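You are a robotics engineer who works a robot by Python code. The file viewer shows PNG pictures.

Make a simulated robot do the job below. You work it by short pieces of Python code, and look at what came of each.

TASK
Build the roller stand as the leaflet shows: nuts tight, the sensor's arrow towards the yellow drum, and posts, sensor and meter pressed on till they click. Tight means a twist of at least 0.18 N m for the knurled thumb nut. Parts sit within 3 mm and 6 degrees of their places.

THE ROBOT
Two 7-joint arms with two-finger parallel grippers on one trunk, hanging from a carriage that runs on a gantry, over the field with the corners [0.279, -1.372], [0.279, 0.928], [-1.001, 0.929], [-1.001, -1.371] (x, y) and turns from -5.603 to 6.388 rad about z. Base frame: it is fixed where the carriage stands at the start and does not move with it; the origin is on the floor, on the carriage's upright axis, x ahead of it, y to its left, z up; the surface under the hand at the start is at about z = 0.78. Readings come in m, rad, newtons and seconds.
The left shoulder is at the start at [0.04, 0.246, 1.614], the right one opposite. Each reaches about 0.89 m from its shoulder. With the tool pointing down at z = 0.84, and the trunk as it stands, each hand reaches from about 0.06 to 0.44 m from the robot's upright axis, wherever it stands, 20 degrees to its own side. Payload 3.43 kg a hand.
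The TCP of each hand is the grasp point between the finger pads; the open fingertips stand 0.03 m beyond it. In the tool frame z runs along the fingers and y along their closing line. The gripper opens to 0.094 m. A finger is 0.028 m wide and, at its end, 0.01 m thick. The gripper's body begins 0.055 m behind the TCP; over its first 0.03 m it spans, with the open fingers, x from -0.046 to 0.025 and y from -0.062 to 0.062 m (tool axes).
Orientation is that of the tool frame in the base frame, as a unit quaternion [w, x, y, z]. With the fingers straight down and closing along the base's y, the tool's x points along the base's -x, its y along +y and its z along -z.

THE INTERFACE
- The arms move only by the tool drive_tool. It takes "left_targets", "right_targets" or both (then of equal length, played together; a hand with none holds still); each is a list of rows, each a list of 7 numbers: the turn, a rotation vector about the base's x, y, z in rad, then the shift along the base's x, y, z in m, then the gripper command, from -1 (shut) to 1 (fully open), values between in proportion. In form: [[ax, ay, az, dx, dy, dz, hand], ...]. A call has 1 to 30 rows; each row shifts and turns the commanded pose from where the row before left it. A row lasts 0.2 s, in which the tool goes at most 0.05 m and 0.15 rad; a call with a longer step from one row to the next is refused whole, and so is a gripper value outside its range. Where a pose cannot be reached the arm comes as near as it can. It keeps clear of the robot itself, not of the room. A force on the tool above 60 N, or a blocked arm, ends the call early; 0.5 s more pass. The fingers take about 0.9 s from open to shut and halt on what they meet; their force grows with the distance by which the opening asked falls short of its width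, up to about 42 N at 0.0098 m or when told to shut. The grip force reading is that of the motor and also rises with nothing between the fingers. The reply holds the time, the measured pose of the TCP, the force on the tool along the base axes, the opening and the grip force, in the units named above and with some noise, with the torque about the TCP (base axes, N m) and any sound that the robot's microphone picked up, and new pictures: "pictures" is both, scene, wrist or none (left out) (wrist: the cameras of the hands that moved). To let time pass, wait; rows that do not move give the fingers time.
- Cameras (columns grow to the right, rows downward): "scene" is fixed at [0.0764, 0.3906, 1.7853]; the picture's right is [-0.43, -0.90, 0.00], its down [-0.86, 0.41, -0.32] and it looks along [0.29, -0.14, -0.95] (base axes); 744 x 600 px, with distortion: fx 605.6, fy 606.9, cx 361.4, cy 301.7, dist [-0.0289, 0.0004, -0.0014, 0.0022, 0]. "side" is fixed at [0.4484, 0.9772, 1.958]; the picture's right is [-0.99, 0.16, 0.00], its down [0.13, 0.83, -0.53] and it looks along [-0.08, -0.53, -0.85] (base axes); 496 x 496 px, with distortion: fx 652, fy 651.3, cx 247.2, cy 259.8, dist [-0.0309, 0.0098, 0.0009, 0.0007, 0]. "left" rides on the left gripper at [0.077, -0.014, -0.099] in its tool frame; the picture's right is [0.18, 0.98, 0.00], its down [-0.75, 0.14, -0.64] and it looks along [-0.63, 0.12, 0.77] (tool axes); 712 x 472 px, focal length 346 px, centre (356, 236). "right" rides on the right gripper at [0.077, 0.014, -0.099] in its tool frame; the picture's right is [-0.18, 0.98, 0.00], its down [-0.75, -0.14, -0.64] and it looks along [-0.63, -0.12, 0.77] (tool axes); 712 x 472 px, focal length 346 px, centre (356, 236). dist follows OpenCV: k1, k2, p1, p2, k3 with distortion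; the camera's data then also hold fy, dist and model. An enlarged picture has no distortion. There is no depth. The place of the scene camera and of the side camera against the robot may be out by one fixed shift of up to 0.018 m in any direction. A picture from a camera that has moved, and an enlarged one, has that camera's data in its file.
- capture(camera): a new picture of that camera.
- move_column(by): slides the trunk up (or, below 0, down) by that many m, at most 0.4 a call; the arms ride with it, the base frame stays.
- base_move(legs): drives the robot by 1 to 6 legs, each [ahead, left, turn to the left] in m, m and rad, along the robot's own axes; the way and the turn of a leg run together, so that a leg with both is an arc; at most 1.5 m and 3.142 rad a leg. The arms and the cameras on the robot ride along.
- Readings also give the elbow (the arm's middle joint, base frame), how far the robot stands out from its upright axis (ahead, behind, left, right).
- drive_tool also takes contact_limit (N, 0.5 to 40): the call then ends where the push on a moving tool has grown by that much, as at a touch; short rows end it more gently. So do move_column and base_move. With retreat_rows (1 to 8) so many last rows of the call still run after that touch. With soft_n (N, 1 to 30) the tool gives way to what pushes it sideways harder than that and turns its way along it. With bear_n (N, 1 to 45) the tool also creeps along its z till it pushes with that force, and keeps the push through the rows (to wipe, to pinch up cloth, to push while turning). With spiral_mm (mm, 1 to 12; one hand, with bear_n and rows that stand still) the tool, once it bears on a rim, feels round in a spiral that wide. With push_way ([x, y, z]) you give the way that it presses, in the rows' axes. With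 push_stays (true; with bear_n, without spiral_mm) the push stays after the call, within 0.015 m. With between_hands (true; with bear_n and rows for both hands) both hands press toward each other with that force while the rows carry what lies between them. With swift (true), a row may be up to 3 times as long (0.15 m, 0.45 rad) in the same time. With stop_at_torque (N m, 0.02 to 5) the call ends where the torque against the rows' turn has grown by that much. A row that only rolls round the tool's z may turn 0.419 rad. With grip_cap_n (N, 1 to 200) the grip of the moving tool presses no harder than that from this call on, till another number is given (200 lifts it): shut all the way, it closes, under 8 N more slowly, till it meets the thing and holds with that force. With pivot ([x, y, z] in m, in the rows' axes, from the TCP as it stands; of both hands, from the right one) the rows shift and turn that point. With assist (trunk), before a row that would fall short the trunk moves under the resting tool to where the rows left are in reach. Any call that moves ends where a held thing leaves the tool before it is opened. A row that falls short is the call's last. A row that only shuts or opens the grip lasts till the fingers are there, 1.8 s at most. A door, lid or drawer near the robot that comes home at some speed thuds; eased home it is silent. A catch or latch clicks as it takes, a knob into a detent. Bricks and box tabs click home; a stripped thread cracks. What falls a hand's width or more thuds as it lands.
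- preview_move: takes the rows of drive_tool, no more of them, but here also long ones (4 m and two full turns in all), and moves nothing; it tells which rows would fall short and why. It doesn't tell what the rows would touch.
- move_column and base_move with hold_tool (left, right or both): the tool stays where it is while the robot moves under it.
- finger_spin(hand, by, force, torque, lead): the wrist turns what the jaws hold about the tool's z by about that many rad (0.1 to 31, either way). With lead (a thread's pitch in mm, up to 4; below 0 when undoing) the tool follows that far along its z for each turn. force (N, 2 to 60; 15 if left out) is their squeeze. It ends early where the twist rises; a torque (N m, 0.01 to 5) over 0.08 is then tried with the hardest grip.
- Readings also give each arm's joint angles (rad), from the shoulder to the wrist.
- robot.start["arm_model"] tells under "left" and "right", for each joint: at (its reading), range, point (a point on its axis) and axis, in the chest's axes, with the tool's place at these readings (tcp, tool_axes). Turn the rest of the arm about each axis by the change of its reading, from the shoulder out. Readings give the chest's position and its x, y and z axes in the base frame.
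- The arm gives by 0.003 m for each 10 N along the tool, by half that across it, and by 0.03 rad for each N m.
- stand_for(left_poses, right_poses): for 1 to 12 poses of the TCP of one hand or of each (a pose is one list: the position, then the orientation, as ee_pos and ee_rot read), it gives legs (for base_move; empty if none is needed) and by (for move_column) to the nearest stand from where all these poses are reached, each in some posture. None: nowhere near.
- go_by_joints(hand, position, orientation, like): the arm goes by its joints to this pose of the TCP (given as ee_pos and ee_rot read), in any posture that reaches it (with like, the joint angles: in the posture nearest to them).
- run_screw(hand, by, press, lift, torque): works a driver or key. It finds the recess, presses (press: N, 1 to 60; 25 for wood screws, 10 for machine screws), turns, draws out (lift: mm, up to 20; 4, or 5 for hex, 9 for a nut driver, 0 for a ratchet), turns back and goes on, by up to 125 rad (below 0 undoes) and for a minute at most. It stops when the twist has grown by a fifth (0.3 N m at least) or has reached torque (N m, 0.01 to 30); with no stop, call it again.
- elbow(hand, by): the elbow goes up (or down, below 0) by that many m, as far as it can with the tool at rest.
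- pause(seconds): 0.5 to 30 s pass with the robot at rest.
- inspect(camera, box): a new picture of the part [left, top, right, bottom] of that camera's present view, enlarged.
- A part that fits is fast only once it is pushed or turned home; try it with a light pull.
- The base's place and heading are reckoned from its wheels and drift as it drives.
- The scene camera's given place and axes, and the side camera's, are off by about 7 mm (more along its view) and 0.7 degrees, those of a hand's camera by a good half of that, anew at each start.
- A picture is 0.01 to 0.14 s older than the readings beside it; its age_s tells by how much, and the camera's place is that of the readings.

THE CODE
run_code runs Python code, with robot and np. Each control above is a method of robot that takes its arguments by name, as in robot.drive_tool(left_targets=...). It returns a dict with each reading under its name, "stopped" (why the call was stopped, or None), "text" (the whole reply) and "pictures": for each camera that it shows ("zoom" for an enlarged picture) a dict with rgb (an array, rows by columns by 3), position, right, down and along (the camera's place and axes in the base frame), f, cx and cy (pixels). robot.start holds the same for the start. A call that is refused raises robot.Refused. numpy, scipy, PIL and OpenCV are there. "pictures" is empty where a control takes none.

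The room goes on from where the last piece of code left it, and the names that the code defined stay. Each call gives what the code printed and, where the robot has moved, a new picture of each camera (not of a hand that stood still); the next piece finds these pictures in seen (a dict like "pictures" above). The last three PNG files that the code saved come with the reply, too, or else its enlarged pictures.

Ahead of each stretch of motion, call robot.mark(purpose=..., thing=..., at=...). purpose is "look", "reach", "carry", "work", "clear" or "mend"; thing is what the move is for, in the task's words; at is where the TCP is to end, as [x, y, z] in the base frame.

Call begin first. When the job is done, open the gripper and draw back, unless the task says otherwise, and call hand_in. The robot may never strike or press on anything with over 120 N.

Request:
begin()

```text
The code runs in /workdir/runs/start0.
clock: 0.0
left_ee_pos: [0.2604, 0.5807, 1.1258]
left_ee_rot: [0.0, 0.0, 1.0, 0.001]
left_wrist_force: [0.1, 0.5, -0.1]
left_moment: [0.01, 0.03, 0.0]
left_width: 0.0943
left_gripper_force: 0.1
left_joint angles: [-0.641, 1.237, 0.227, 1.63, -1.145, -0.291, 1.422]
left_elbow: [0.0024, 0.5664, 1.5118]
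right_ee_pos: [0.4805, -0.1003, 1.1053]
right_ee_rot: [-0.001, 0.0, 1.0, 0.0]
right_wrist_force: [-0.4, -0.6, 0.7]
right_moment: [0.01, -0.02, -0.01]
right_width: 0.0941
right_gripper_force: 0.1
right_joint angles: [0.199, -0.068, -0.302, 1.466, -0.04, -1.676, 0.351]
right_elbow: [0.1384, -0.2145, 1.2901]
trunk travel left (down, up): [-0.767, 0.014]
robot x, y, heading: [0.0043, -0.0008, -0.003]
stands out: [0.53, 0.094, 0.659, 0.307]
chest position: [0.0004, 0.0012, 1.6126]
chest axes: [[1.0, 0.0, 0.0], [0.0, 1.0, 0.0], [0.0, 0.0, 1.0]]
at 0 s; pictures: scene, right, left, side
```

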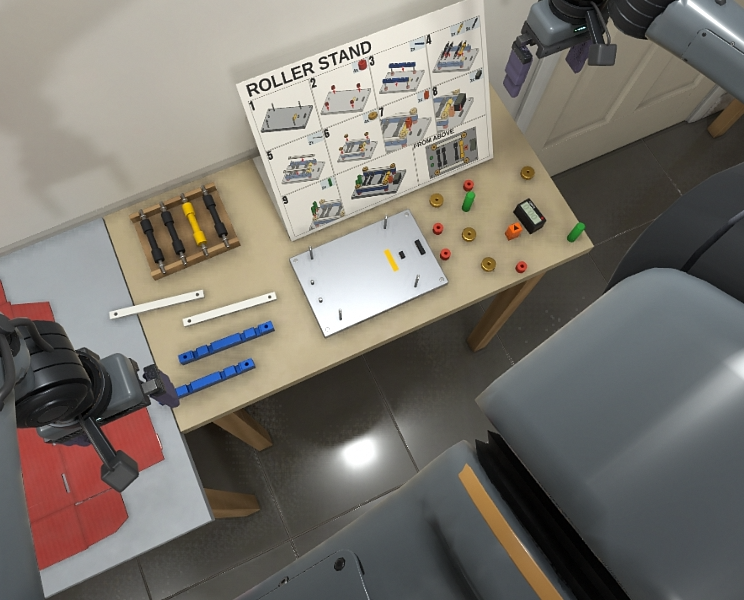

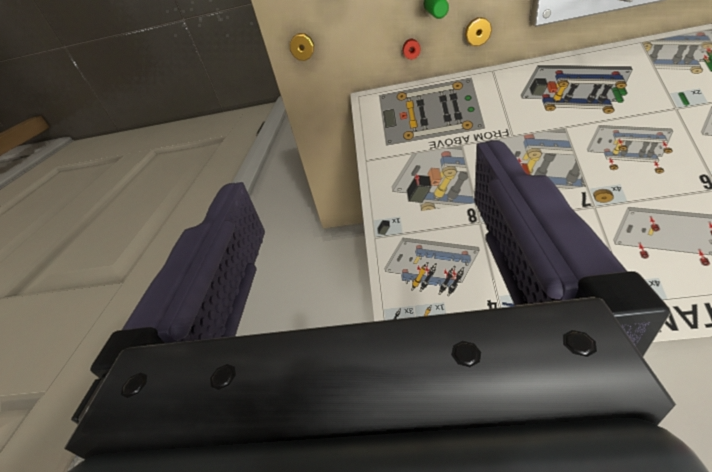

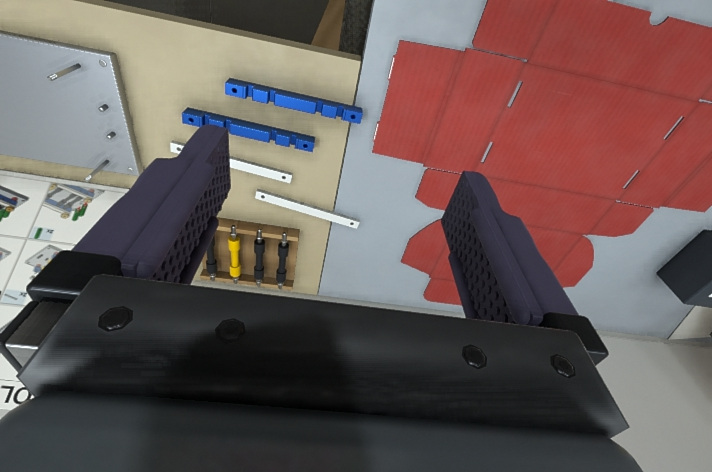

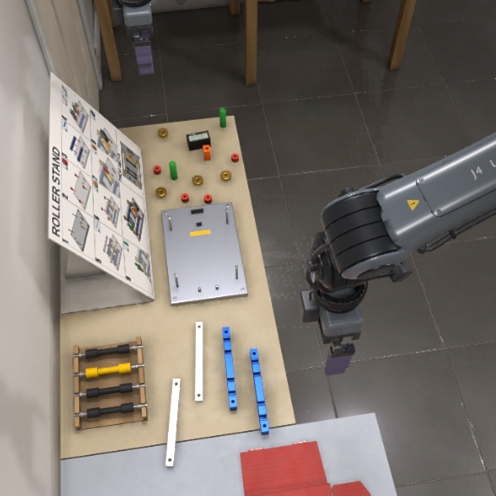

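```python
import os
from PIL import Image
print(os.getcwd())
print(robot.start.keys())
def zoom(cam, box, name):
    r = robot.inspect(camera=cam, box=box)
    p = r['pictures']['zoom']
    Image.fromarray(p['rgb']).save(name)
    print(name, p['rgb'].shape, {k:v for k,v in p.items() if k!='rgb'})
    return p
z1=zoom('scene',[230,0,510,240],'a.png')
z2=zoom('scene',[240,50,380,160],'b.png')
z3=zoom('scene',[360,10,500,120],'c.png')
```

```text
/workdir/runs/start0
dict_keys(['stopped', 'text', 'clock', 'left_ee_pos', 'left_ee_rot', 'left_wrist_force', 'left_moment', 'left_width', 'left_gripper_force', 'left_joint angles', 'left_elbow', 'right_ee_pos', 'right_ee_rot', 'right_wrist_force', 'right_moment', 'right_width', 'right_gripper_force', 'right_joint angles', 'right_elbow', 'trunk travel left (down, up)', 'robot x, y, heading', 'stands out', 'chest position', 'chest axes', 'pictures', 'arm_model'])
a.png (603, 744, 3) {'position': array([0.0764, 0.3906, 1.7853]), 'right': array([-0.4285, -0.9036,  0.    ]), 'down': array([-0.8563,  0.4061, -0.3192]), 'along': array([ 0.2884, -0.1368, -0.9477]), 'f': 1510.0, 'cx': 351.7, 'cy': 756.2, 'age_s': 0.044}
b.png (603, 744, 3) {'position': array([0.0764, 0.3906, 1.7853]), 'right': array([-0.4285, -0.9036,  0.    ]), 'down': array([-0.8563,  0.4061, -0.3192]), 'along': array([ 0.2884, -0.1368, -0.9477]), 'f': 3196.8, 'cx': 645.9, 'cy': 1341.2, 'age_s': 0.044}
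c.png (603, 744, 3) {'position': array([0.0764, 0.3906, 1.7853]), 'right': array([-0.4285, -0.9036,  0.    ]), 'down': array([-0.8563,  0.4061, -0.3192]), 'along': array([ 0.2884, -0.1368, -0.9477]), 'f': 3202.6, 'cx': 8.8, 'cy': 1555.0, 'age_s': 0.044}
at 0 s; pictures: a.png, b.png, c.png
```

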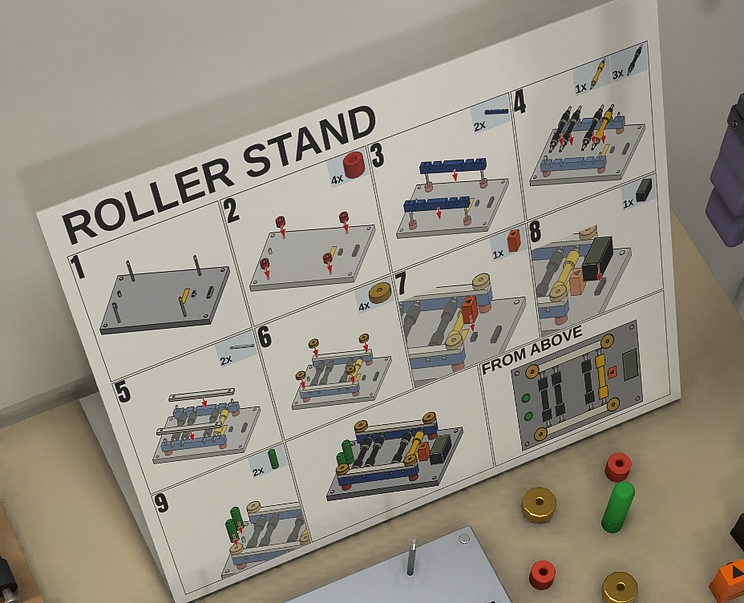

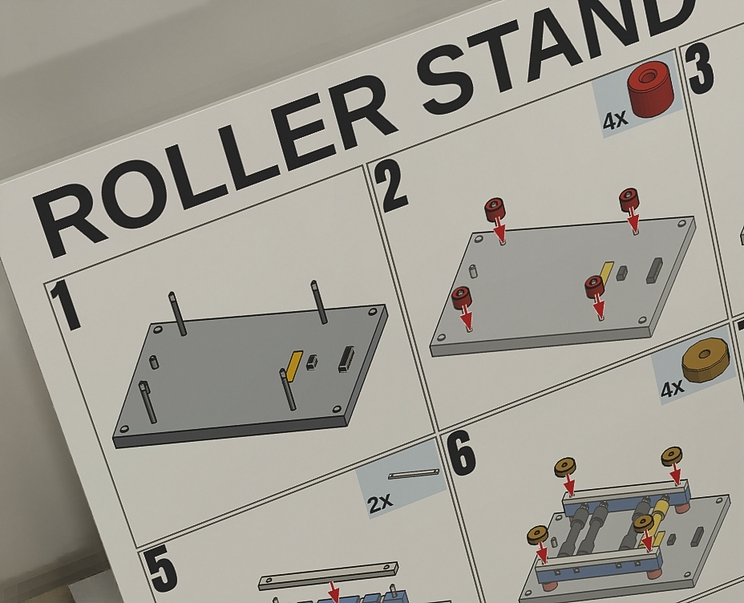

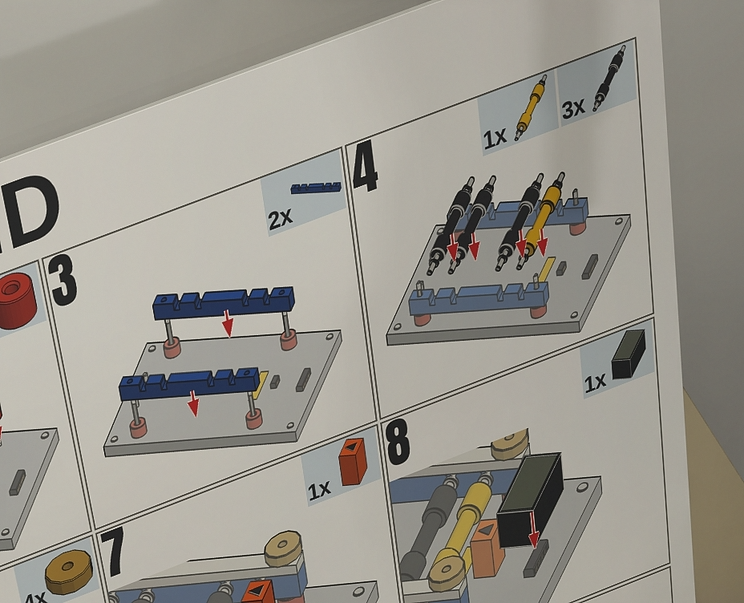

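```python
z1=zoom('scene',[410,120,490,190],'a.png')
z2=zoom('scene',[335,140,425,215],'b.png')
z3=zoom('scene',[375,70,485,160],'c.png')
```

```text
a.png (603, 744, 3) {'position': array([0.0764, 0.3906, 1.7853]), 'right': array([-0.4285, -0.9036,  0.    ]), 'down': array([-0.8563,  0.4061, -0.3192]), 'along': array([ 0.2884, -0.1368, -0.9477]), 'f': 5205.9, 'cx': -389.9, 'cy': 1561.2, 'age_s': 0.044}
b.png (603, 744, 3) {'position': array([0.0764, 0.3906, 1.7853]), 'right': array([-0.4285, -0.9036,  0.    ]), 'down': array([-0.8563,  0.4061, -0.3192]), 'along': array([ 0.2884, -0.1368, -0.9477]), 'f': 4866.3, 'cx': 223.0, 'cy': 1297.9, 'age_s': 0.044}
c.png (603, 744, 3) {'position': array([0.0764, 0.3906, 1.7853]), 'right': array([-0.4285, -0.9036,  0.    ]), 'down': array([-0.8563,  0.4061, -0.3192]), 'along': array([ 0.2884, -0.1368, -0.9477]), 'f': 4039.3, 'cx': -85.7, 'cy': 1546.3, 'age_s': 0.044}
at 0 s; pictures: a.png, b.png, c.png
```

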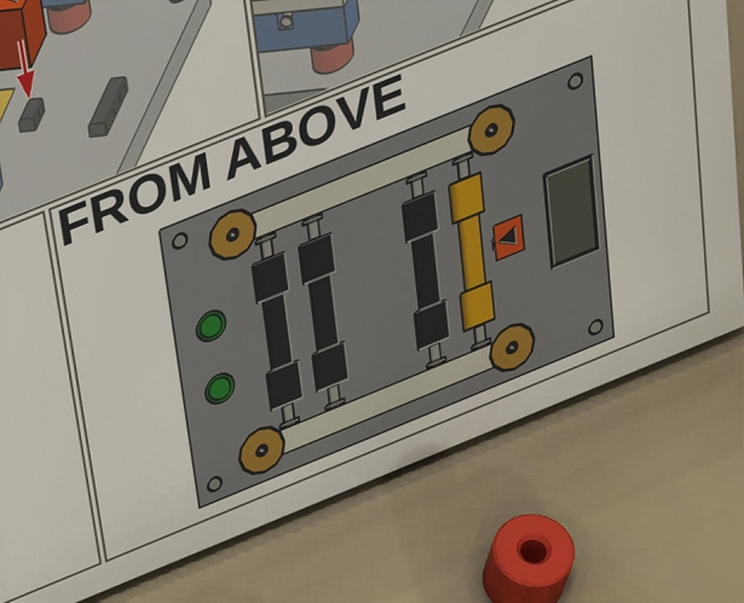

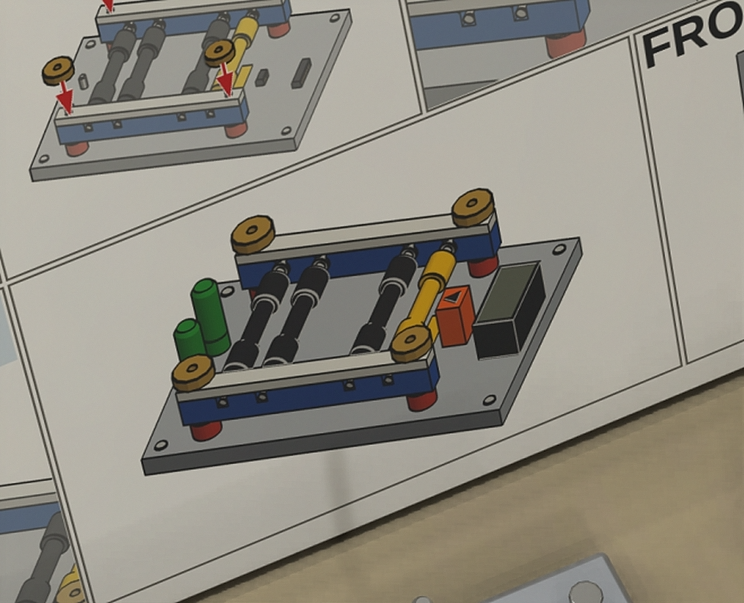

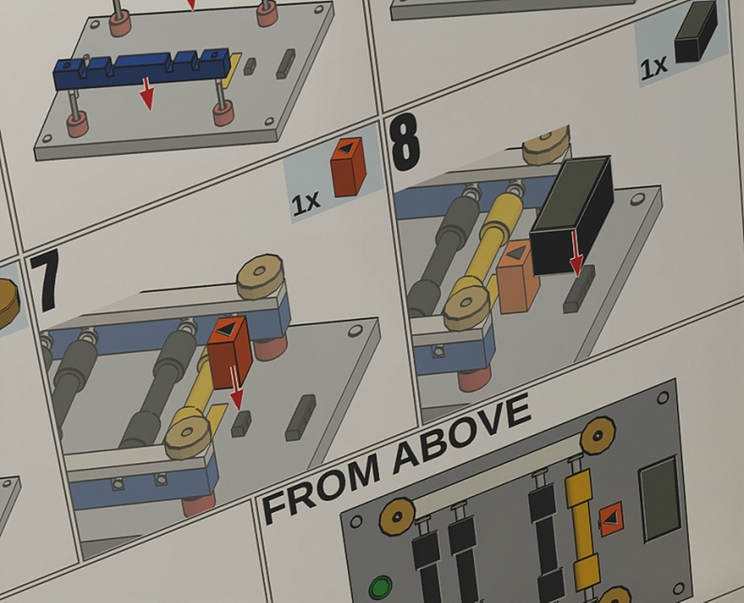

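```python
z1=zoom('scene',[270,120,385,240],'a.png')
z2=zoom('right',[370,65,500,160],'b.png')
z3=zoom('right',[505,40,712,150],'c.png')
```

```text
a.png (603, 744, 3) {'position': array([0.0764, 0.3906, 1.7853]), 'right': array([-0.4285, -0.9036,  0.    ]), 'down': array([-0.8563,  0.4061, -0.3192]), 'along': array([ 0.2884, -0.1368, -0.9477]), 'f': 3035.9, 'cx': 543.1, 'cy': 911.2, 'age_s': 0.044}
b.png (472, 712, 3) {'position': array([ 0.403 , -0.0861,  1.2041]), 'right': array([ 1.851e-01,  9.827e-01, -8.000e-04]), 'down': array([ 0.753 , -0.1414,  0.6427]), 'along': array([ 0.6315, -0.1195, -0.7661]), 'f': 1716.4, 'cx': -36.5, 'cy': 849.6, 'age_s': 0.022}
c.png (472, 712, 3) {'position': array([ 0.403 , -0.0861,  1.2041]), 'right': array([ 1.851e-01,  9.827e-01, -8.000e-04]), 'down': array([ 0.753 , -0.1414,  0.6427]), 'along': array([ 0.6315, -0.1195, -0.7661]), 'f': 1188.3, 'cx': -512.5, 'cy': 721.0, 'age_s': 0.022}
at 0 s; pictures: a.png, b.png, c.png
```

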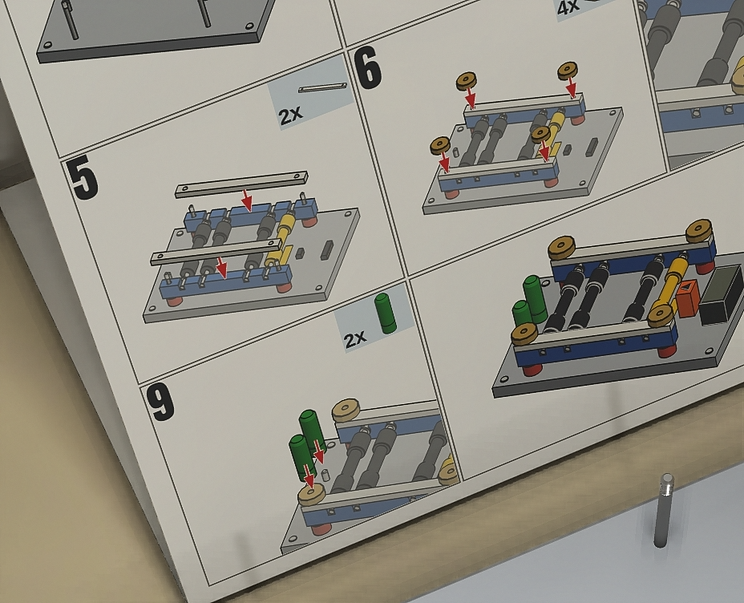

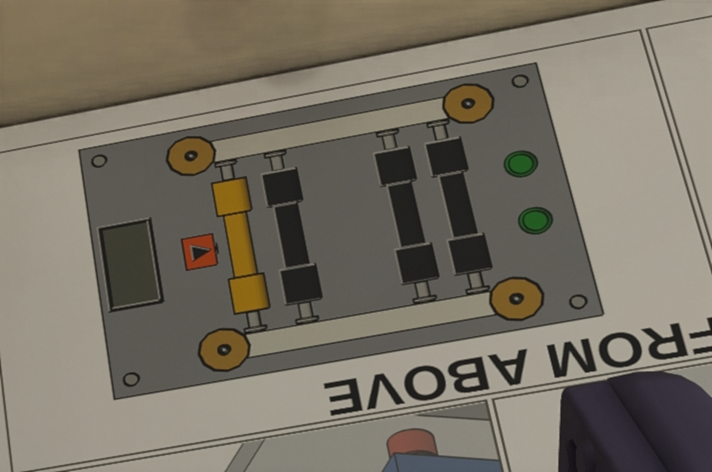

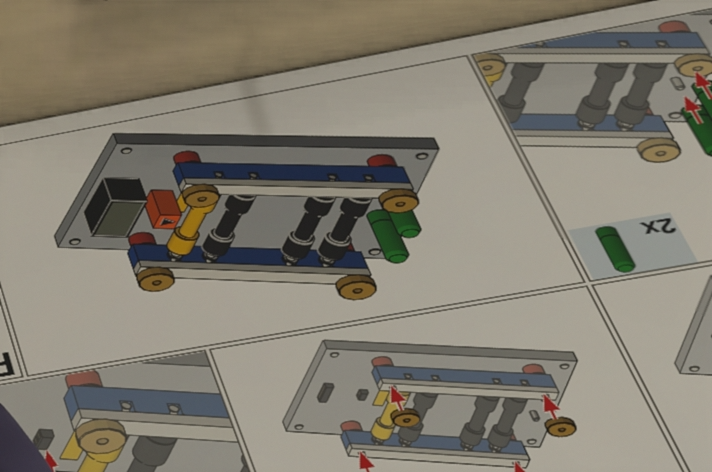

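```python
z1=zoom('scene',[280,195,460,345],'a.png')
z2=zoom('scene',[420,150,600,290],'b.png')
z3=zoom('scene',[100,170,290,410],'c.png')
```

```text
a.png (603, 744, 3) {'position': array([0.0764, 0.3906, 1.7853]), 'right': array([-0.4285, -0.9036,  0.    ]), 'down': array([-0.8563,  0.4061, -0.3192]), 'along': array([ 0.2884, -0.1368, -0.9477]), 'f': 2435.9, 'cx': 337.7, 'cy': 428.7, 'age_s': 0.044}
b.png (603, 744, 3) {'position': array([0.0764, 0.3906, 1.7853]), 'right': array([-0.4285, -0.9036,  0.    ]), 'down': array([-0.8563,  0.4061, -0.3192]), 'along': array([ 0.2884, -0.1368, -0.9477]), 'f': 2493.5, 'cx': -241.3, 'cy': 637.6, 'age_s': 0.044}
c.png (603, 744, 3) {'position': array([0.0764, 0.3906, 1.7853]), 'right': array([-0.4285, -0.9036,  0.    ]), 'down': array([-0.8563,  0.4061, -0.3192]), 'along': array([ 0.2884, -0.1368, -0.9477]), 'f': 1511.6, 'cx': 790.7, 'cy': 330.2, 'age_s': 0.044}
at 0 s; pictures: a.png, b.png, c.png
```

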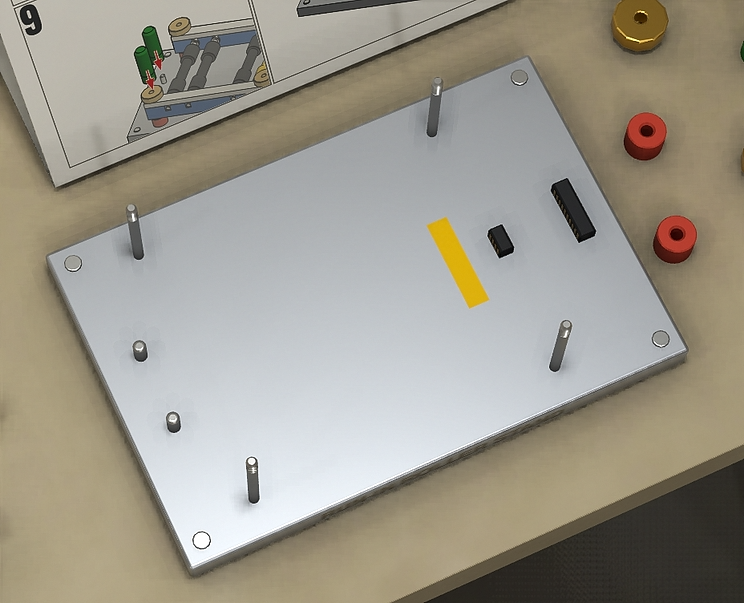

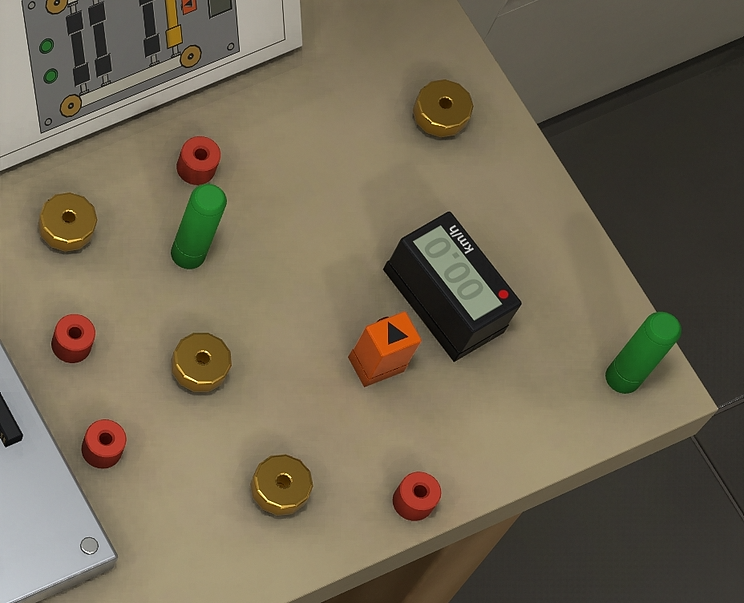

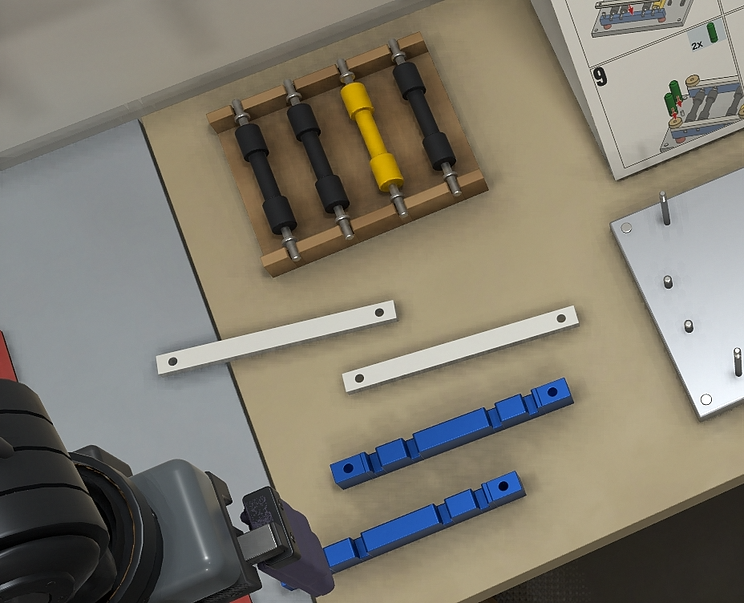

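```python
Z={}
def zoom(cam, box, name, quiet=True):
    r = robot.inspect(camera=cam, box=box)
    p = r['pictures']['zoom']
    Image.fromarray(p['rgb']).save(name+'.png')
    Z[name]=p
    if not quiet: print(name, p['rgb'].shape, {k:v for k,v in p.items() if k!='rgb'})
    return p
zoom('side',[145,190,265,310],'side_plate',False)
zoom('side',[140,100,255,215],'side_parts',False)
zoom('side',[60,310,280,480],'side_left',False)
for k,v in robot.start['pictures'].items(): print(k,{a:b for a,b in v.items() if a!='rgb'})
print(robot.start['arm_model'])
```

```text
side_plate (496, 496, 3) {'position': array([0.4484, 0.9772, 1.958 ]), 'right': array([-0.9873,  0.1589,  0.    ]), 'down': array([ 0.1343,  0.8347, -0.534 ]), 'along': array([-0.0848, -0.5273, -0.8455]), 'f': 2689.2, 'cx': 422.2, 'cy': 288.5, 'age_s': 0.048}
side_parts (496, 496, 3) {'position': array([0.4484, 0.9772, 1.958 ]), 'right': array([-0.9873,  0.1589,  0.    ]), 'down': array([ 0.1343,  0.8347, -0.534 ]), 'along': array([-0.0848, -0.5273, -0.8455]), 'f': 2795.3, 'cx': 461.9, 'cy': 688.3, 'age_s': 0.048}
side_left (496, 496, 3) {'position': array([0.4484, 0.9772, 1.958 ]), 'right': array([-0.9873,  0.1589,  0.    ]), 'down': array([ 0.1343,  0.8347, -0.534 ]), 'along': array([-0.0848, -0.5273, -0.8455]), 'f': 1461.7, 'cx': 422.2, 'cy': -56.9, 'age_s': 0.048}
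scene {'position': array([0.0764, 0.3906, 1.7853]), 'right': array([-0.4285, -0.9036,  0.    ]), 'down': array([-0.8563,  0.4061, -0.3192]), 'along': array([ 0.2884, -0.1368, -0.9477]), 'f': 605.6, 'cx': 361.4, 'cy': 301.7, 'fy': 606.9, 'dist': array([-0.0289,  0.0004, -0.0014,  0.0022,  0.    ]), 'model': 'radial', 'age_s': 0.044}
right {'position': array([ 0.403 , -0.0861,  1.2041]), 'right': array([ 1.851e-01,  9.827e-01, -8.000e-04]), 'down': array([ 0.753 , -0.1414,  0.6427]), 'along': array([ 0.6315, -0.1195, -0.7661]), 'f': 345.5, 'cx': 356.0, 'cy': 236.0, 'age_s': 0.022}
left {'position': array([0.1818, 0.5674, 1.2253]), 'right': array([-1.840e-01,  9.829e-01, -7.000e-04]), 'down': array([0.7543, 0.1416, 0.6412]), 'along': array([ 0.6304,  0.1174, -0.7674]), 'f': 345.5, 'cx': 356.0, 'cy': 236.0, 'age_s': 0.021}
side {'position': array([0.4484, 0.9772, 1.958 ]), 'right': array([-0.9873,  0.1589,  0.    ]), 'down': array([ 0.1343,  0.8347, -0.534 ]), 'along': array([-0.0848, -0.5273, -0.8455]), 'f': 652.0, 'cx': 247.2, 'cy': 259.8, 'fy': 651.3, 'dist': array([-0.0309,  0.0098,  0.0009,  0.0007,  0.    ]), 'model': 'radial', 'age_s': 0.048}
{'left': {'at': [-0.64088, 1.23726, 0.22672, 1.63084, -1.14494, -0.2906, 1.42332], 'range': [[-1.15192, 2.96706], [-0.40143, 2.56563], [-2.56563, 2.56563], [0.03491, 2.51327], [-1.46608, 1.46608], [-2.00713, 2.00713], [-3.00197, 3.00197]], 'point': [[0.04, 0.1732, 0.0], [0.04, 0.2462, 0.0], [0.0201, 0.3422, -0.0267], [0.0021, 0.5686, -0.1018], [0.2576, 0.603, -0.2228], [0.2608, 0.5808, -0.2977], [0.2608, 0.5808, -0.3527]], 'axis': [[0.0, -1.0, 0.0], [0.8016, 0.0, -0.5979], [0.1957, -0.9449, 0.2624], [-0.3703, -0.319, -0.8724], [0.1408, -0.9476, 0.2867], [-0.9891, -0.147, 0.0001], [0.0001, 0.0002, 1.0]], 'slides': [False, False, False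, False, False, False, False], 'tcp': [0.2608, 0.5808, -0.4877], 'tool_axes': [[-1.0, 0.0, 0.0001], [0.0, 1.0, -0.0002], [-0.0001, -0.0002, -1.0]]}, 'right': {'at': [0.19967, -0.06772, -0.30212, 1.46538, -0.04084, -1.67604, 0.35011], 'range': [[-1.15192, 2.96706], [-0.40143, 2.56563], [-2.56563, 2.56563], [0.03491, 2.51327], [-1.46608, 1.46608], [-2.00713, 2.00713], [-3.00197, 3.00197]], 'point': [[0.04, -0.1732, 0.0], [0.04, -0.2462, 0.0], [0.0601, -0.2393, -0.0994], [0.1362, -0.214, -0.3248], [0.4074, -0.1273, -0.3261], [0.4804, -0.1006, -0.3179], [0.4804, -0.1006, -0.3729]], 'axis': [[0.0, -1.0, 0.0], [-0.9801, 0.0, -0.1983], [0.1979, 0.0676, -0.9779], [0.3045, -0.9525, -0.0043], [0.0988, 0.036, -0.9945], [0.3429, -0.9394, 0.0], [0.0, 0.0, -1.0]], 'slides': [False, False, False, False, False, False, False], 'tcp': [0.4804, -0.1006, -0.5079], 'tool_axes': [[-1.0, 0.0, 0.0], [0.0, 1.0, 0.0], [0.0, 0.0, -1.0]]}}
at 0 s; pictures: side_plate.png, side_parts.png, side_left.png
```

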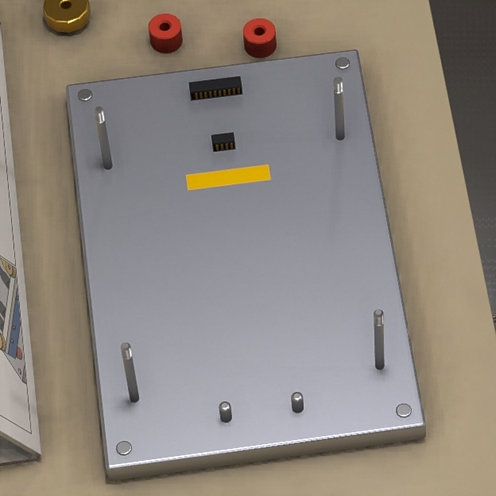

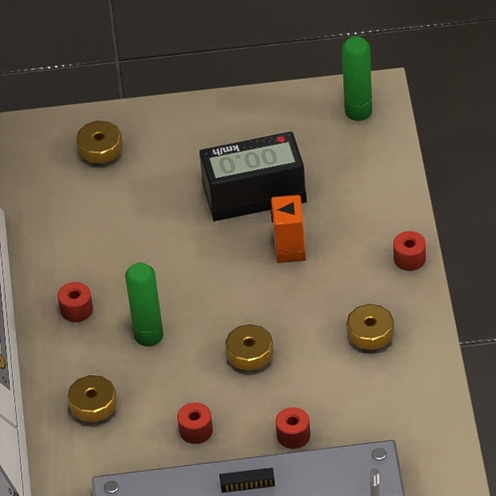

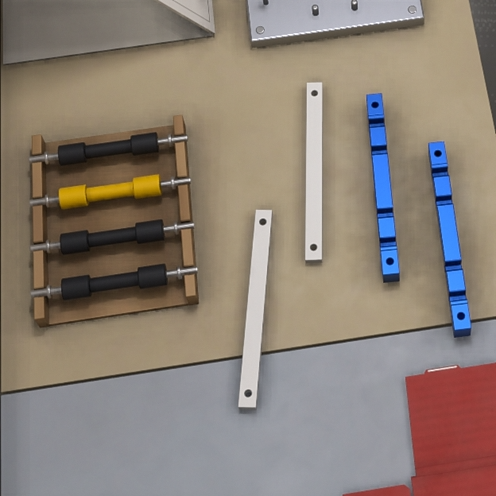

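```python
def ray(p,u,v):
    d = p['along'] + p['right']*(u-p['cx'])/p['f'] + p['down']*(v-p['cy'])/p['f']
    return np.array(p['position']), d/np.linalg.norm(d)
def onz(p,u,v,z):
    o,d=ray(p,u,v); return o+d*(z-o[2])/d[2]
def tri(*obs):
    A=np.zeros((3,3)); b=np.zeros(3); rs=[]
    for p,u,v in obs:
        o,d=ray(p,u,v); M=np.eye(3)-np.outer(d,d); A+=M; b+=M@o; rs.append((o,M))
    x=np.linalg.solve(A,b)
    return x,[round(float(np.linalg.norm(M@(x-o)))*1000,1) for o,M in rs]
def proj(p,X):
    d=np.array(X)-p['position']; z=d@p['along']
    return np.array([p['cx']+p['f']*(d@p['right'])/z, p['cy']+p['f']*(d@p['down'])/z])
np.set_printoptions(precision=4,suppress=True,linewidth=150)
zoom('scene',[280,195,460,345],'sc_plate')
zoom('scene',[420,150,600,290],'sc_parts')
zoom('scene',[100,170,290,410],'sc_left')
a,b=Z['sc_plate'],Z['side_plate']
pts={'scrFL':((73,263),(124,448)),'scrFR':((519,77.5),(85,95)),'scrNR':((660.5,339),(343,63)),'scrNL':((201.5,540),(404,410)),
'studFL_top':((131.5,208),(126,346)),'studFR_top':((438,80),(100,110)),'studNR_top':((566.5,324),(339,81)),'studNL_top':((251.5,461),(379,313)),
'studFL_bot':((138.5,256),(134,399)),'studFR_bot':((432,133),(107.5,166)),'studNR_bot':((554.5,368),(340,137)),'studNL_bot':((254,499),(379.5,367)),
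'pinF':((139,345),(225,405)),'pinN':((172.5,416),(297,396)),
'y1':((427,226),(187,175)),'y2':((447,217.5),(186,175)),'hdr_s':((501,237),(223,136)),'hdr_m':((577,207),(216,84))}
for k,(u,v) in pts.items(): print(k,*tri((a,*u),(b,*v)))
a,b=Z['sc_parts'],Z['side_parts']
pts={'nut1':((445,103),(99,136)),'nut2':((68.5,216),(92,393)),'nut3':((203,357),(249,342)),'nut4':((283,481),(370,322)),
'sp1':((200.5,154),(74.5,294)),'sp2':((75,332),(194.5,416)),'sp3':((106,438),(292.5,420)),'sp4':((420,491),(409,243)),
'post1':((209,198),(140,273)),'post2':((663,327),(356,46)),'sens':((397,331),(286,208)),'led':((503.5,294),(281,139))}
for k,(u,v) in pts.items(): print(k,*tri((a,*u),(b,*v)))
a,b=Z['sc_left'],Z['side_left']
pts={'s1a':((172.5,361),(248,393.5)),'s1b':((379,312.5),(263,221.5)),'s2a':((359,378),(313.5,247)),'s2b':((561,318),(314.5,93)),
'r1a':((348,468),(390,261)),'r1b':((552,391.5),(375,104.5)),'r2b':((503,485.5),(438,153))}
for k,(u,v) in pts.items(): print(k,*tri((a,*u),(b,*v)))
```

```text
scrFL [0.4931 0.3214 0.7997] [2.1, 2.1]
scrFR [0.4912 0.104  0.7987] [1.0, 1.0]
scrNR [0.3524 0.1056 0.8001] [1.2, 1.2]
scrNL [0.3541 0.3226 0.8006] [2.2, 2.2]
studFL_top [0.4848 0.2929 0.8481] [2.2, 2.2]
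studFR_top [0.4835 0.1507 0.8478] [2.0, 2.0]
studNR_top [0.3607 0.152  0.8479] [2.1, 2.1]
studNL_top [0.3618 0.2942 0.8489] [2.4, 2.4]
studFL_bot [0.4851 0.2937 0.7977] [1.6, 1.6]
studFR_bot [0.4839 0.151  0.7974] [1.0, 1.0]
studNR_bot [0.3607 0.1525 0.7983] [1.1, 1.1]
studNL_bot [0.362  0.2948 0.7979] [2.0, 2.0]
pinF [0.4413 0.3118 0.8113] [2.2, 2.2]
pinN [0.4059 0.3121 0.811 ] [2.4, 2.4]
y1 [0.4417 0.174  0.8098] [1.3, 1.3]
y2 [0.444  0.1632 0.7976] [1.3, 1.3]
hdr_s [0.4221 0.1483 0.8072] [1.3, 1.3]
hdr_m [0.4217 0.111  0.8034] [1.5, 1.5]
nut1 [ 0.4746 -0.1408  0.797 ] [0.3, 0.3]
nut2 [0.4956 0.04   0.7973] [0.9, 0.9]
nut3 [0.4099 0.019  0.7972] [0.9, 0.9]
nut4 [0.3442 0.016  0.7975] [0.7, 0.7]
sp1 [ 0.4984 -0.0282  0.7974] [0.2, 0.2]
sp2 [0.4441 0.0639 0.7975] [1.0, 1.0]
sp3 [0.3938 0.0753 0.7983] [1.0, 1.0]
sp4 [ 0.3152 -0.0343  0.7987] [0.3, 0.3]
post1 [ 0.4619 -0.0052  0.8346] [0.6, 0.6]
post2 [ 0.3269 -0.1477  0.8366] [0.1, 0.1]
sens [ 0.3793 -0.0555  0.815 ] [0.5, 0.5]
led [ 0.3754 -0.1064  0.8144] [0.1, 0.1]
s1a [0.5365 0.6424 0.7952] [3.2, 3.2]
s1b [0.5098 0.5018 0.7946] [2.6, 2.6]
s2a [0.4707 0.5308 0.7949] [2.8, 2.8]
s2b [0.4525 0.3891 0.7937] [2.4, 2.4]
r1a [0.4102 0.5573 0.807 ] [2.9, 2.9]
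r1b [0.4018 0.4148 0.8062] [2.5, 2.5]
r2b [0.3555 0.4689 0.8067] [2.8, 2.8]
at 0 s; pictures: sc_plate.png, sc_parts.png, sc_left.png
```

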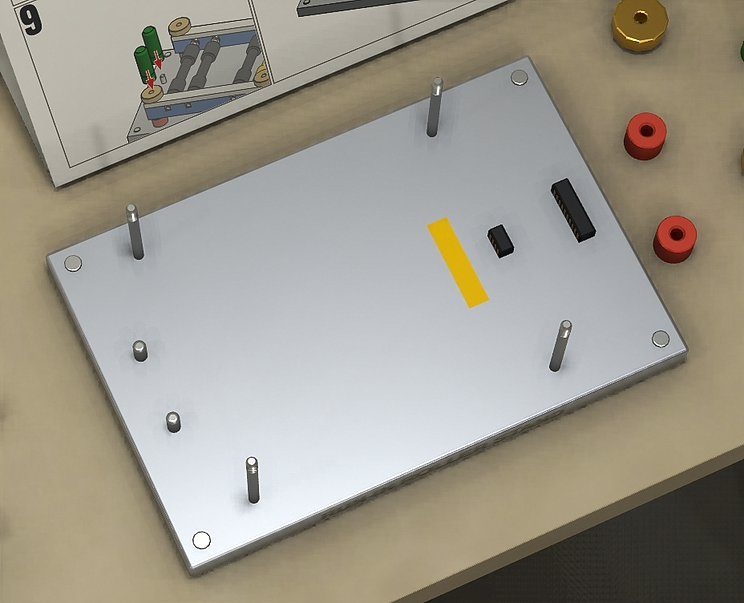

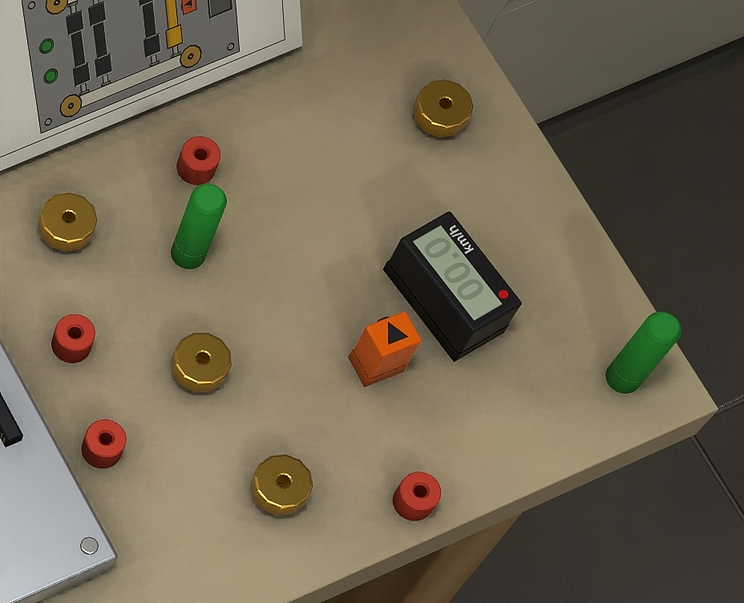

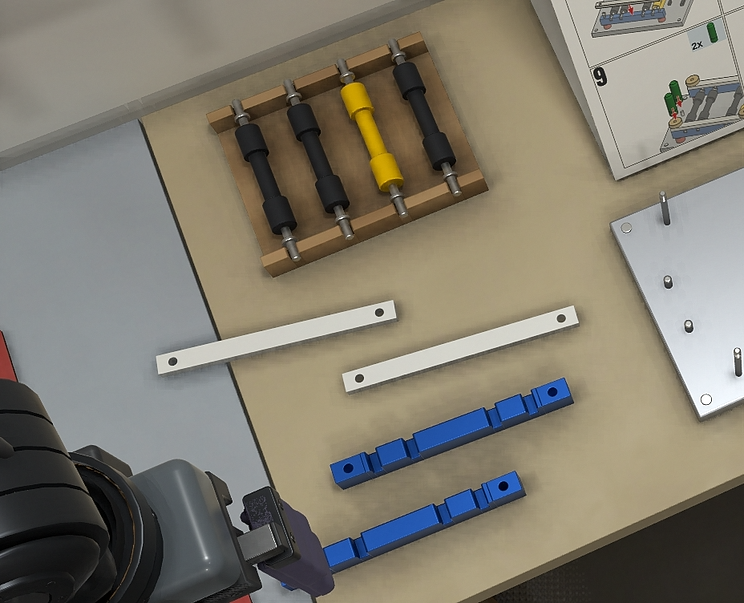

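```python
zoom('scene',[280,235,404,340],'sc_pL')
zoom('scene',[350,200,474,300],'sc_pR')
zoom('scene',[485,175,609,275],'sc_q2')
```

```text
at 0 s; pictures: sc_pL.png, sc_pR.png, sc_q2.png
```

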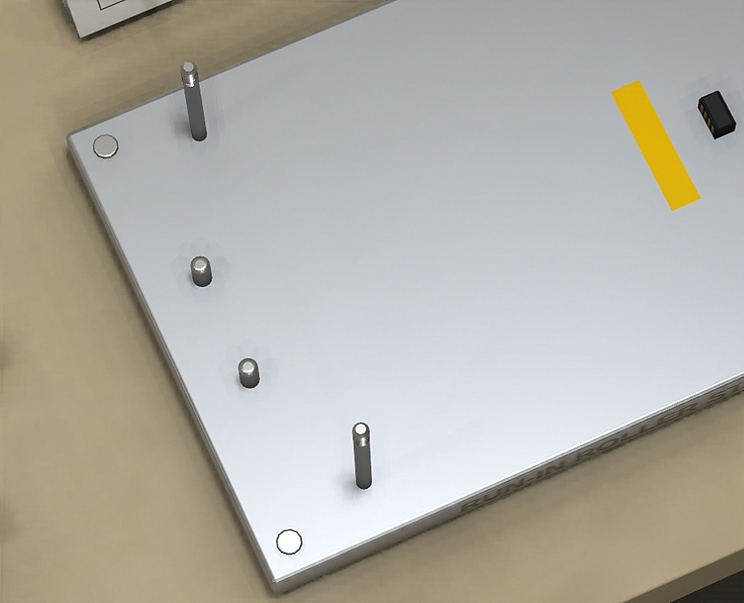

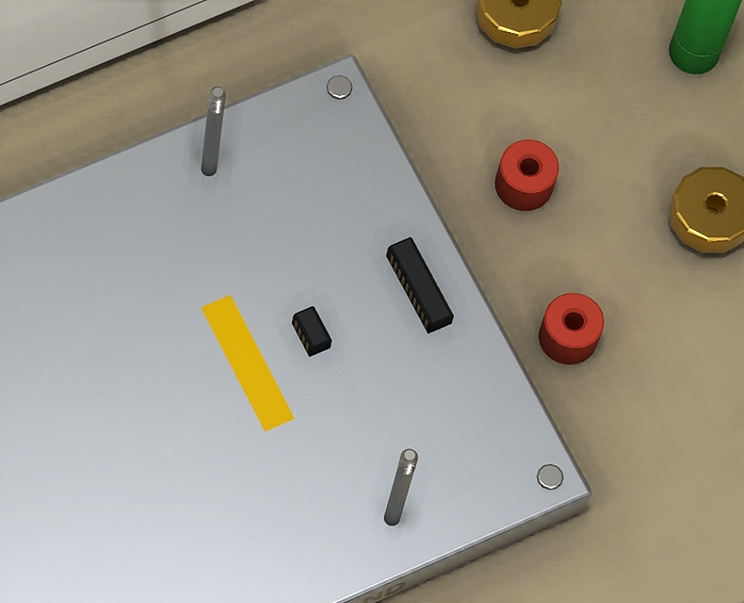

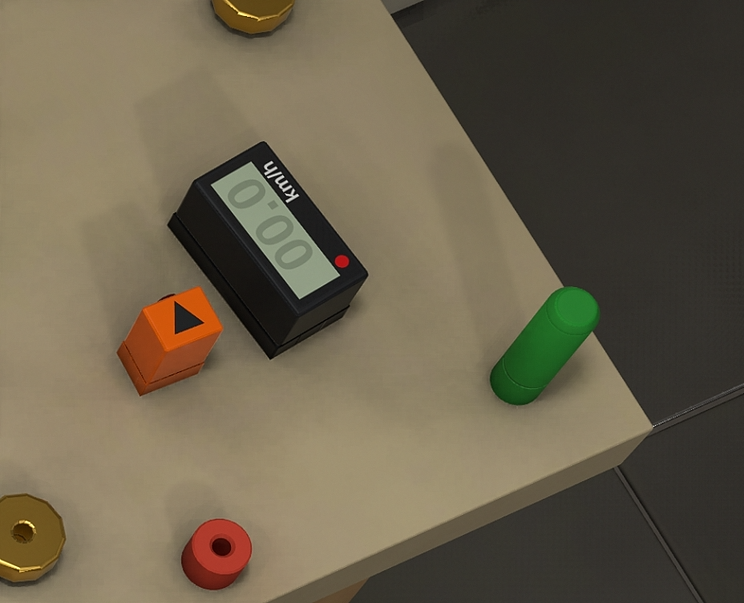

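```python
zoom('scene',[122,178,246,282],'sc_drums')
zoom('scene',[168,280,292,380],'sc_rails')
zoom('scene',[410,170,534,275],'sc_q1')
```

```text
at 0 s; pictures: sc_drums.png, sc_rails.png, sc_q1.png
```

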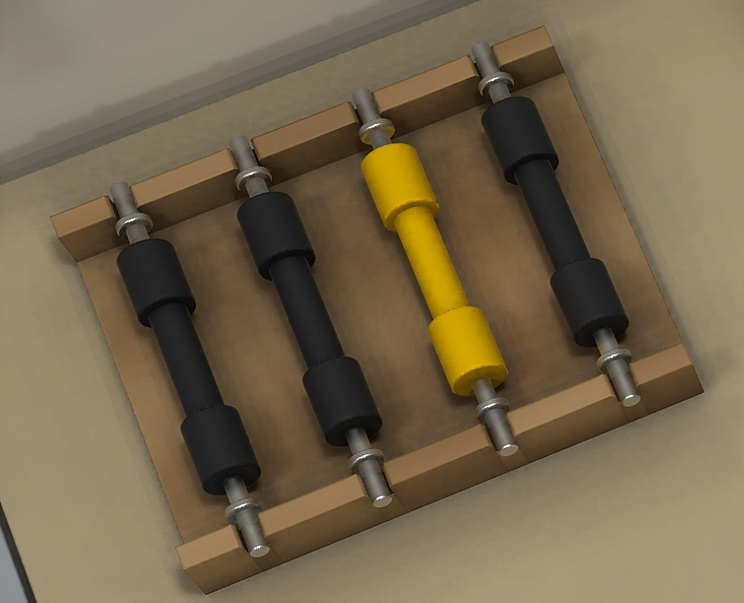

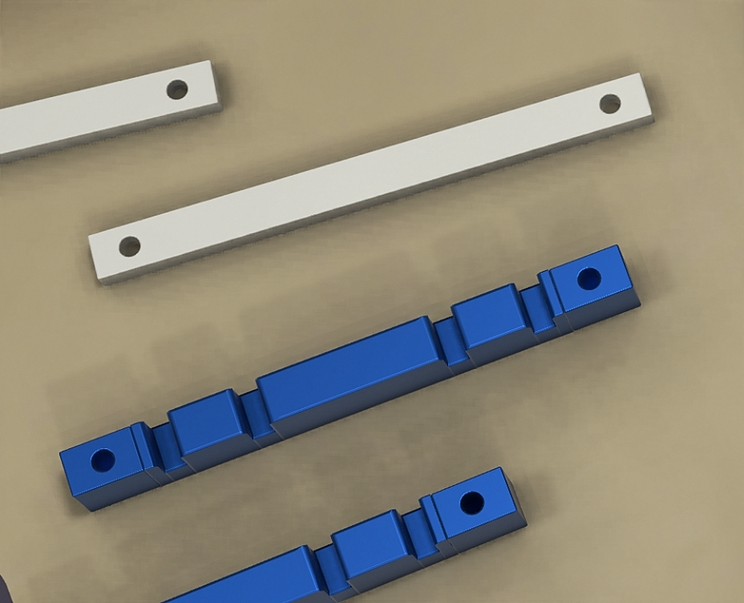

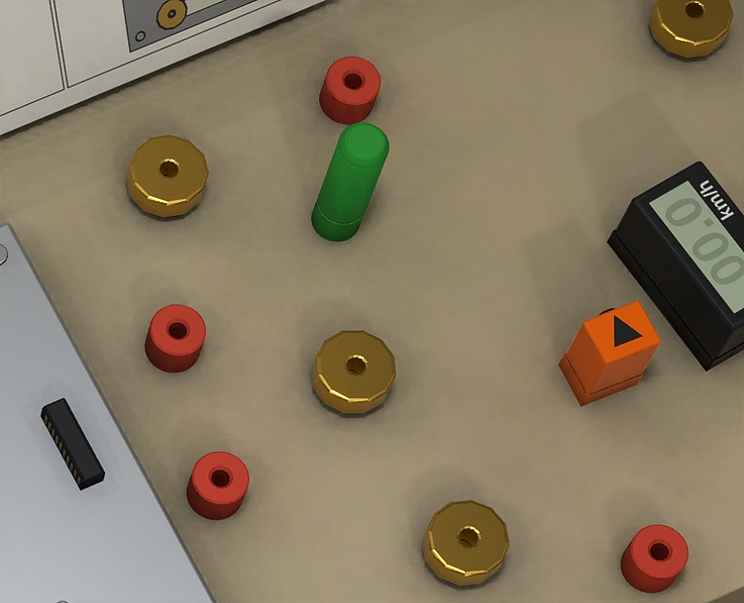

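```python
zoom('left',[165,65,375,205],'l0_rails')
zoom('left',[20,45,160,195],'l0_plate')
zoom('left',[185,180,375,305],'l0_drums')
```

```text
at 0 s; pictures: l0_rails.png, l0_plate.png, l0_drums.png
```

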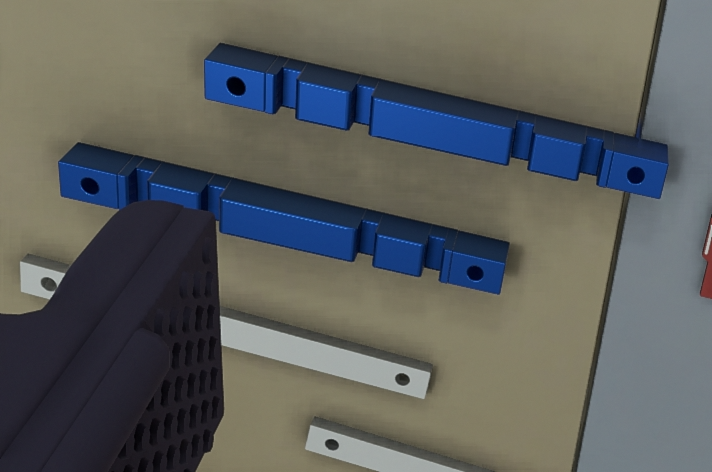

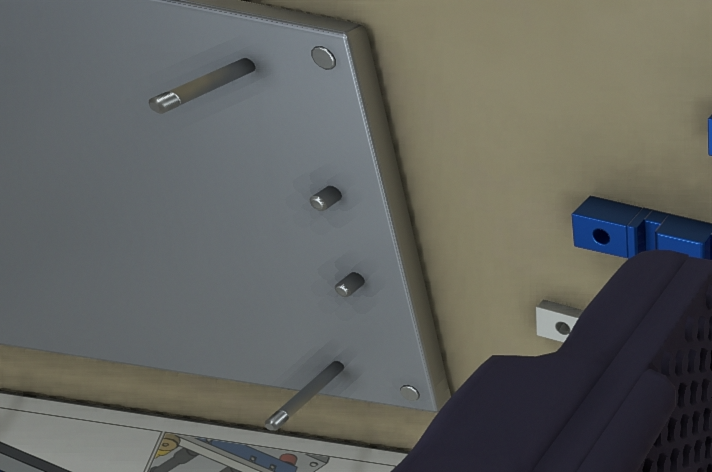

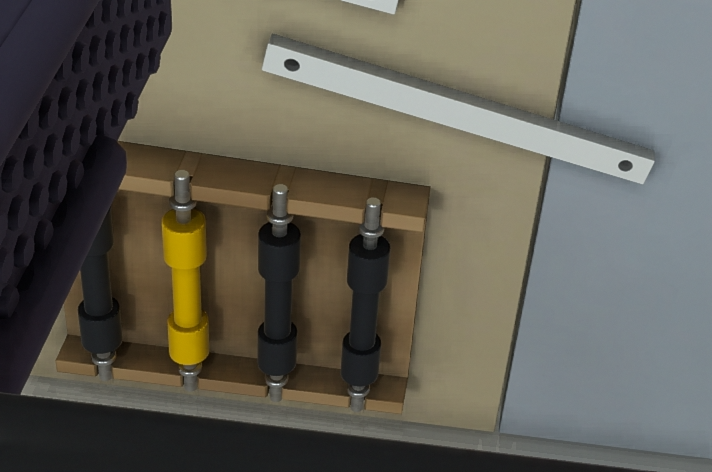

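```python
zoom('side',[65,335,160,435],'si_drums')
zoom('side',[185,318,300,440],'si_rails')
zoom('side',[170,105,253,188],'si_q2')
```

```text
at 0 s; pictures: si_drums.png, si_rails.png, si_q2.png
```

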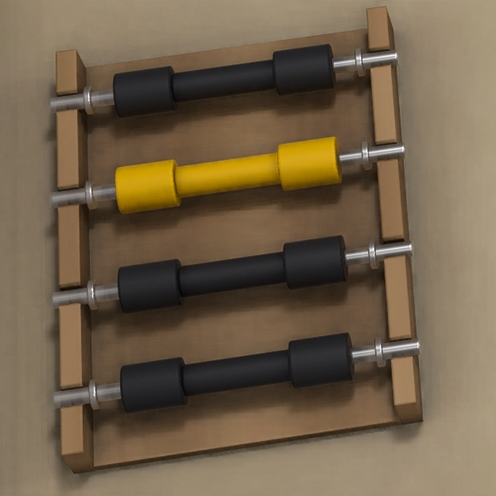

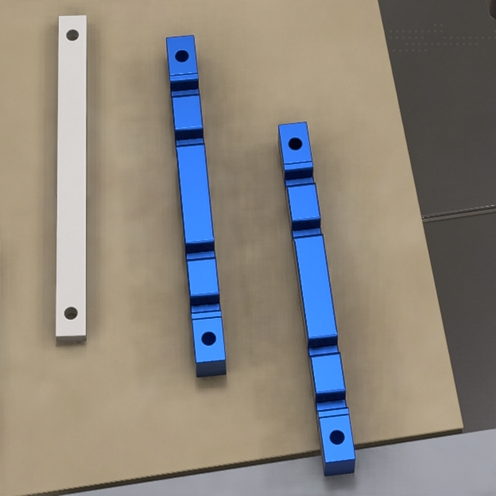

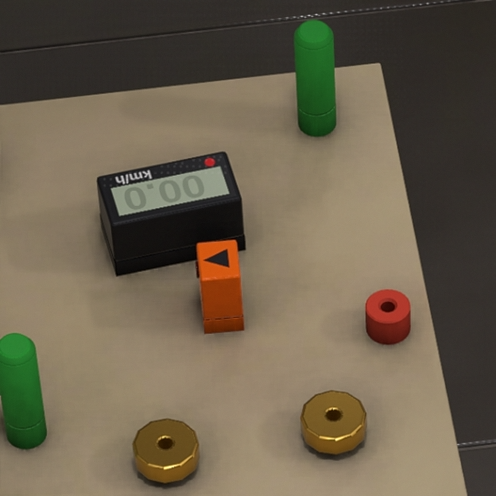

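```python
import cv2
from scipy.spatial.transform import Rotation as Rot
from scipy.optimize import least_squares
from scipy.ndimage import map_coordinates, gaussian_filter
def projN(p,X):
    d=np.asarray(X)-p['position']; z=d@p['along']
    return np.stack([p['cx']+p['f']*(d@p['right'])/z, p['cy']+p['f']*(d@p['down'])/z],-1)
def sample(p,X,img=None):
    uv=projN(p,X); img=p['rgb'].astype(float) if img is None else img
    return np.stack([map_coordinates(img[...,c],[uv[...,1],uv[...,0]],order=1,mode='nearest') for c in range(3)],-1)
def topview(p,c,half=0.015,n=240):
    g=np.linspace(half,-half,n); X=np.zeros((n,n,3)); X[...,0]=c[0]+g[:,None]; X[...,1]=c[1]+g[None,:]; X[...,2]=c[2]
    return sample(p,X).clip(0,255).astype(np.uint8)   # up = +x, left = +y
zoom('right',[280,0,570,80],'r0_parts')
zoom('scene',[225,0,510,250],'sc_leaf')
zoom('side',[35,60,175,320],'si_leaf')
```

```text
at 0 s; pictures: r0_parts.png, sc_leaf.png, si_leaf.png
```

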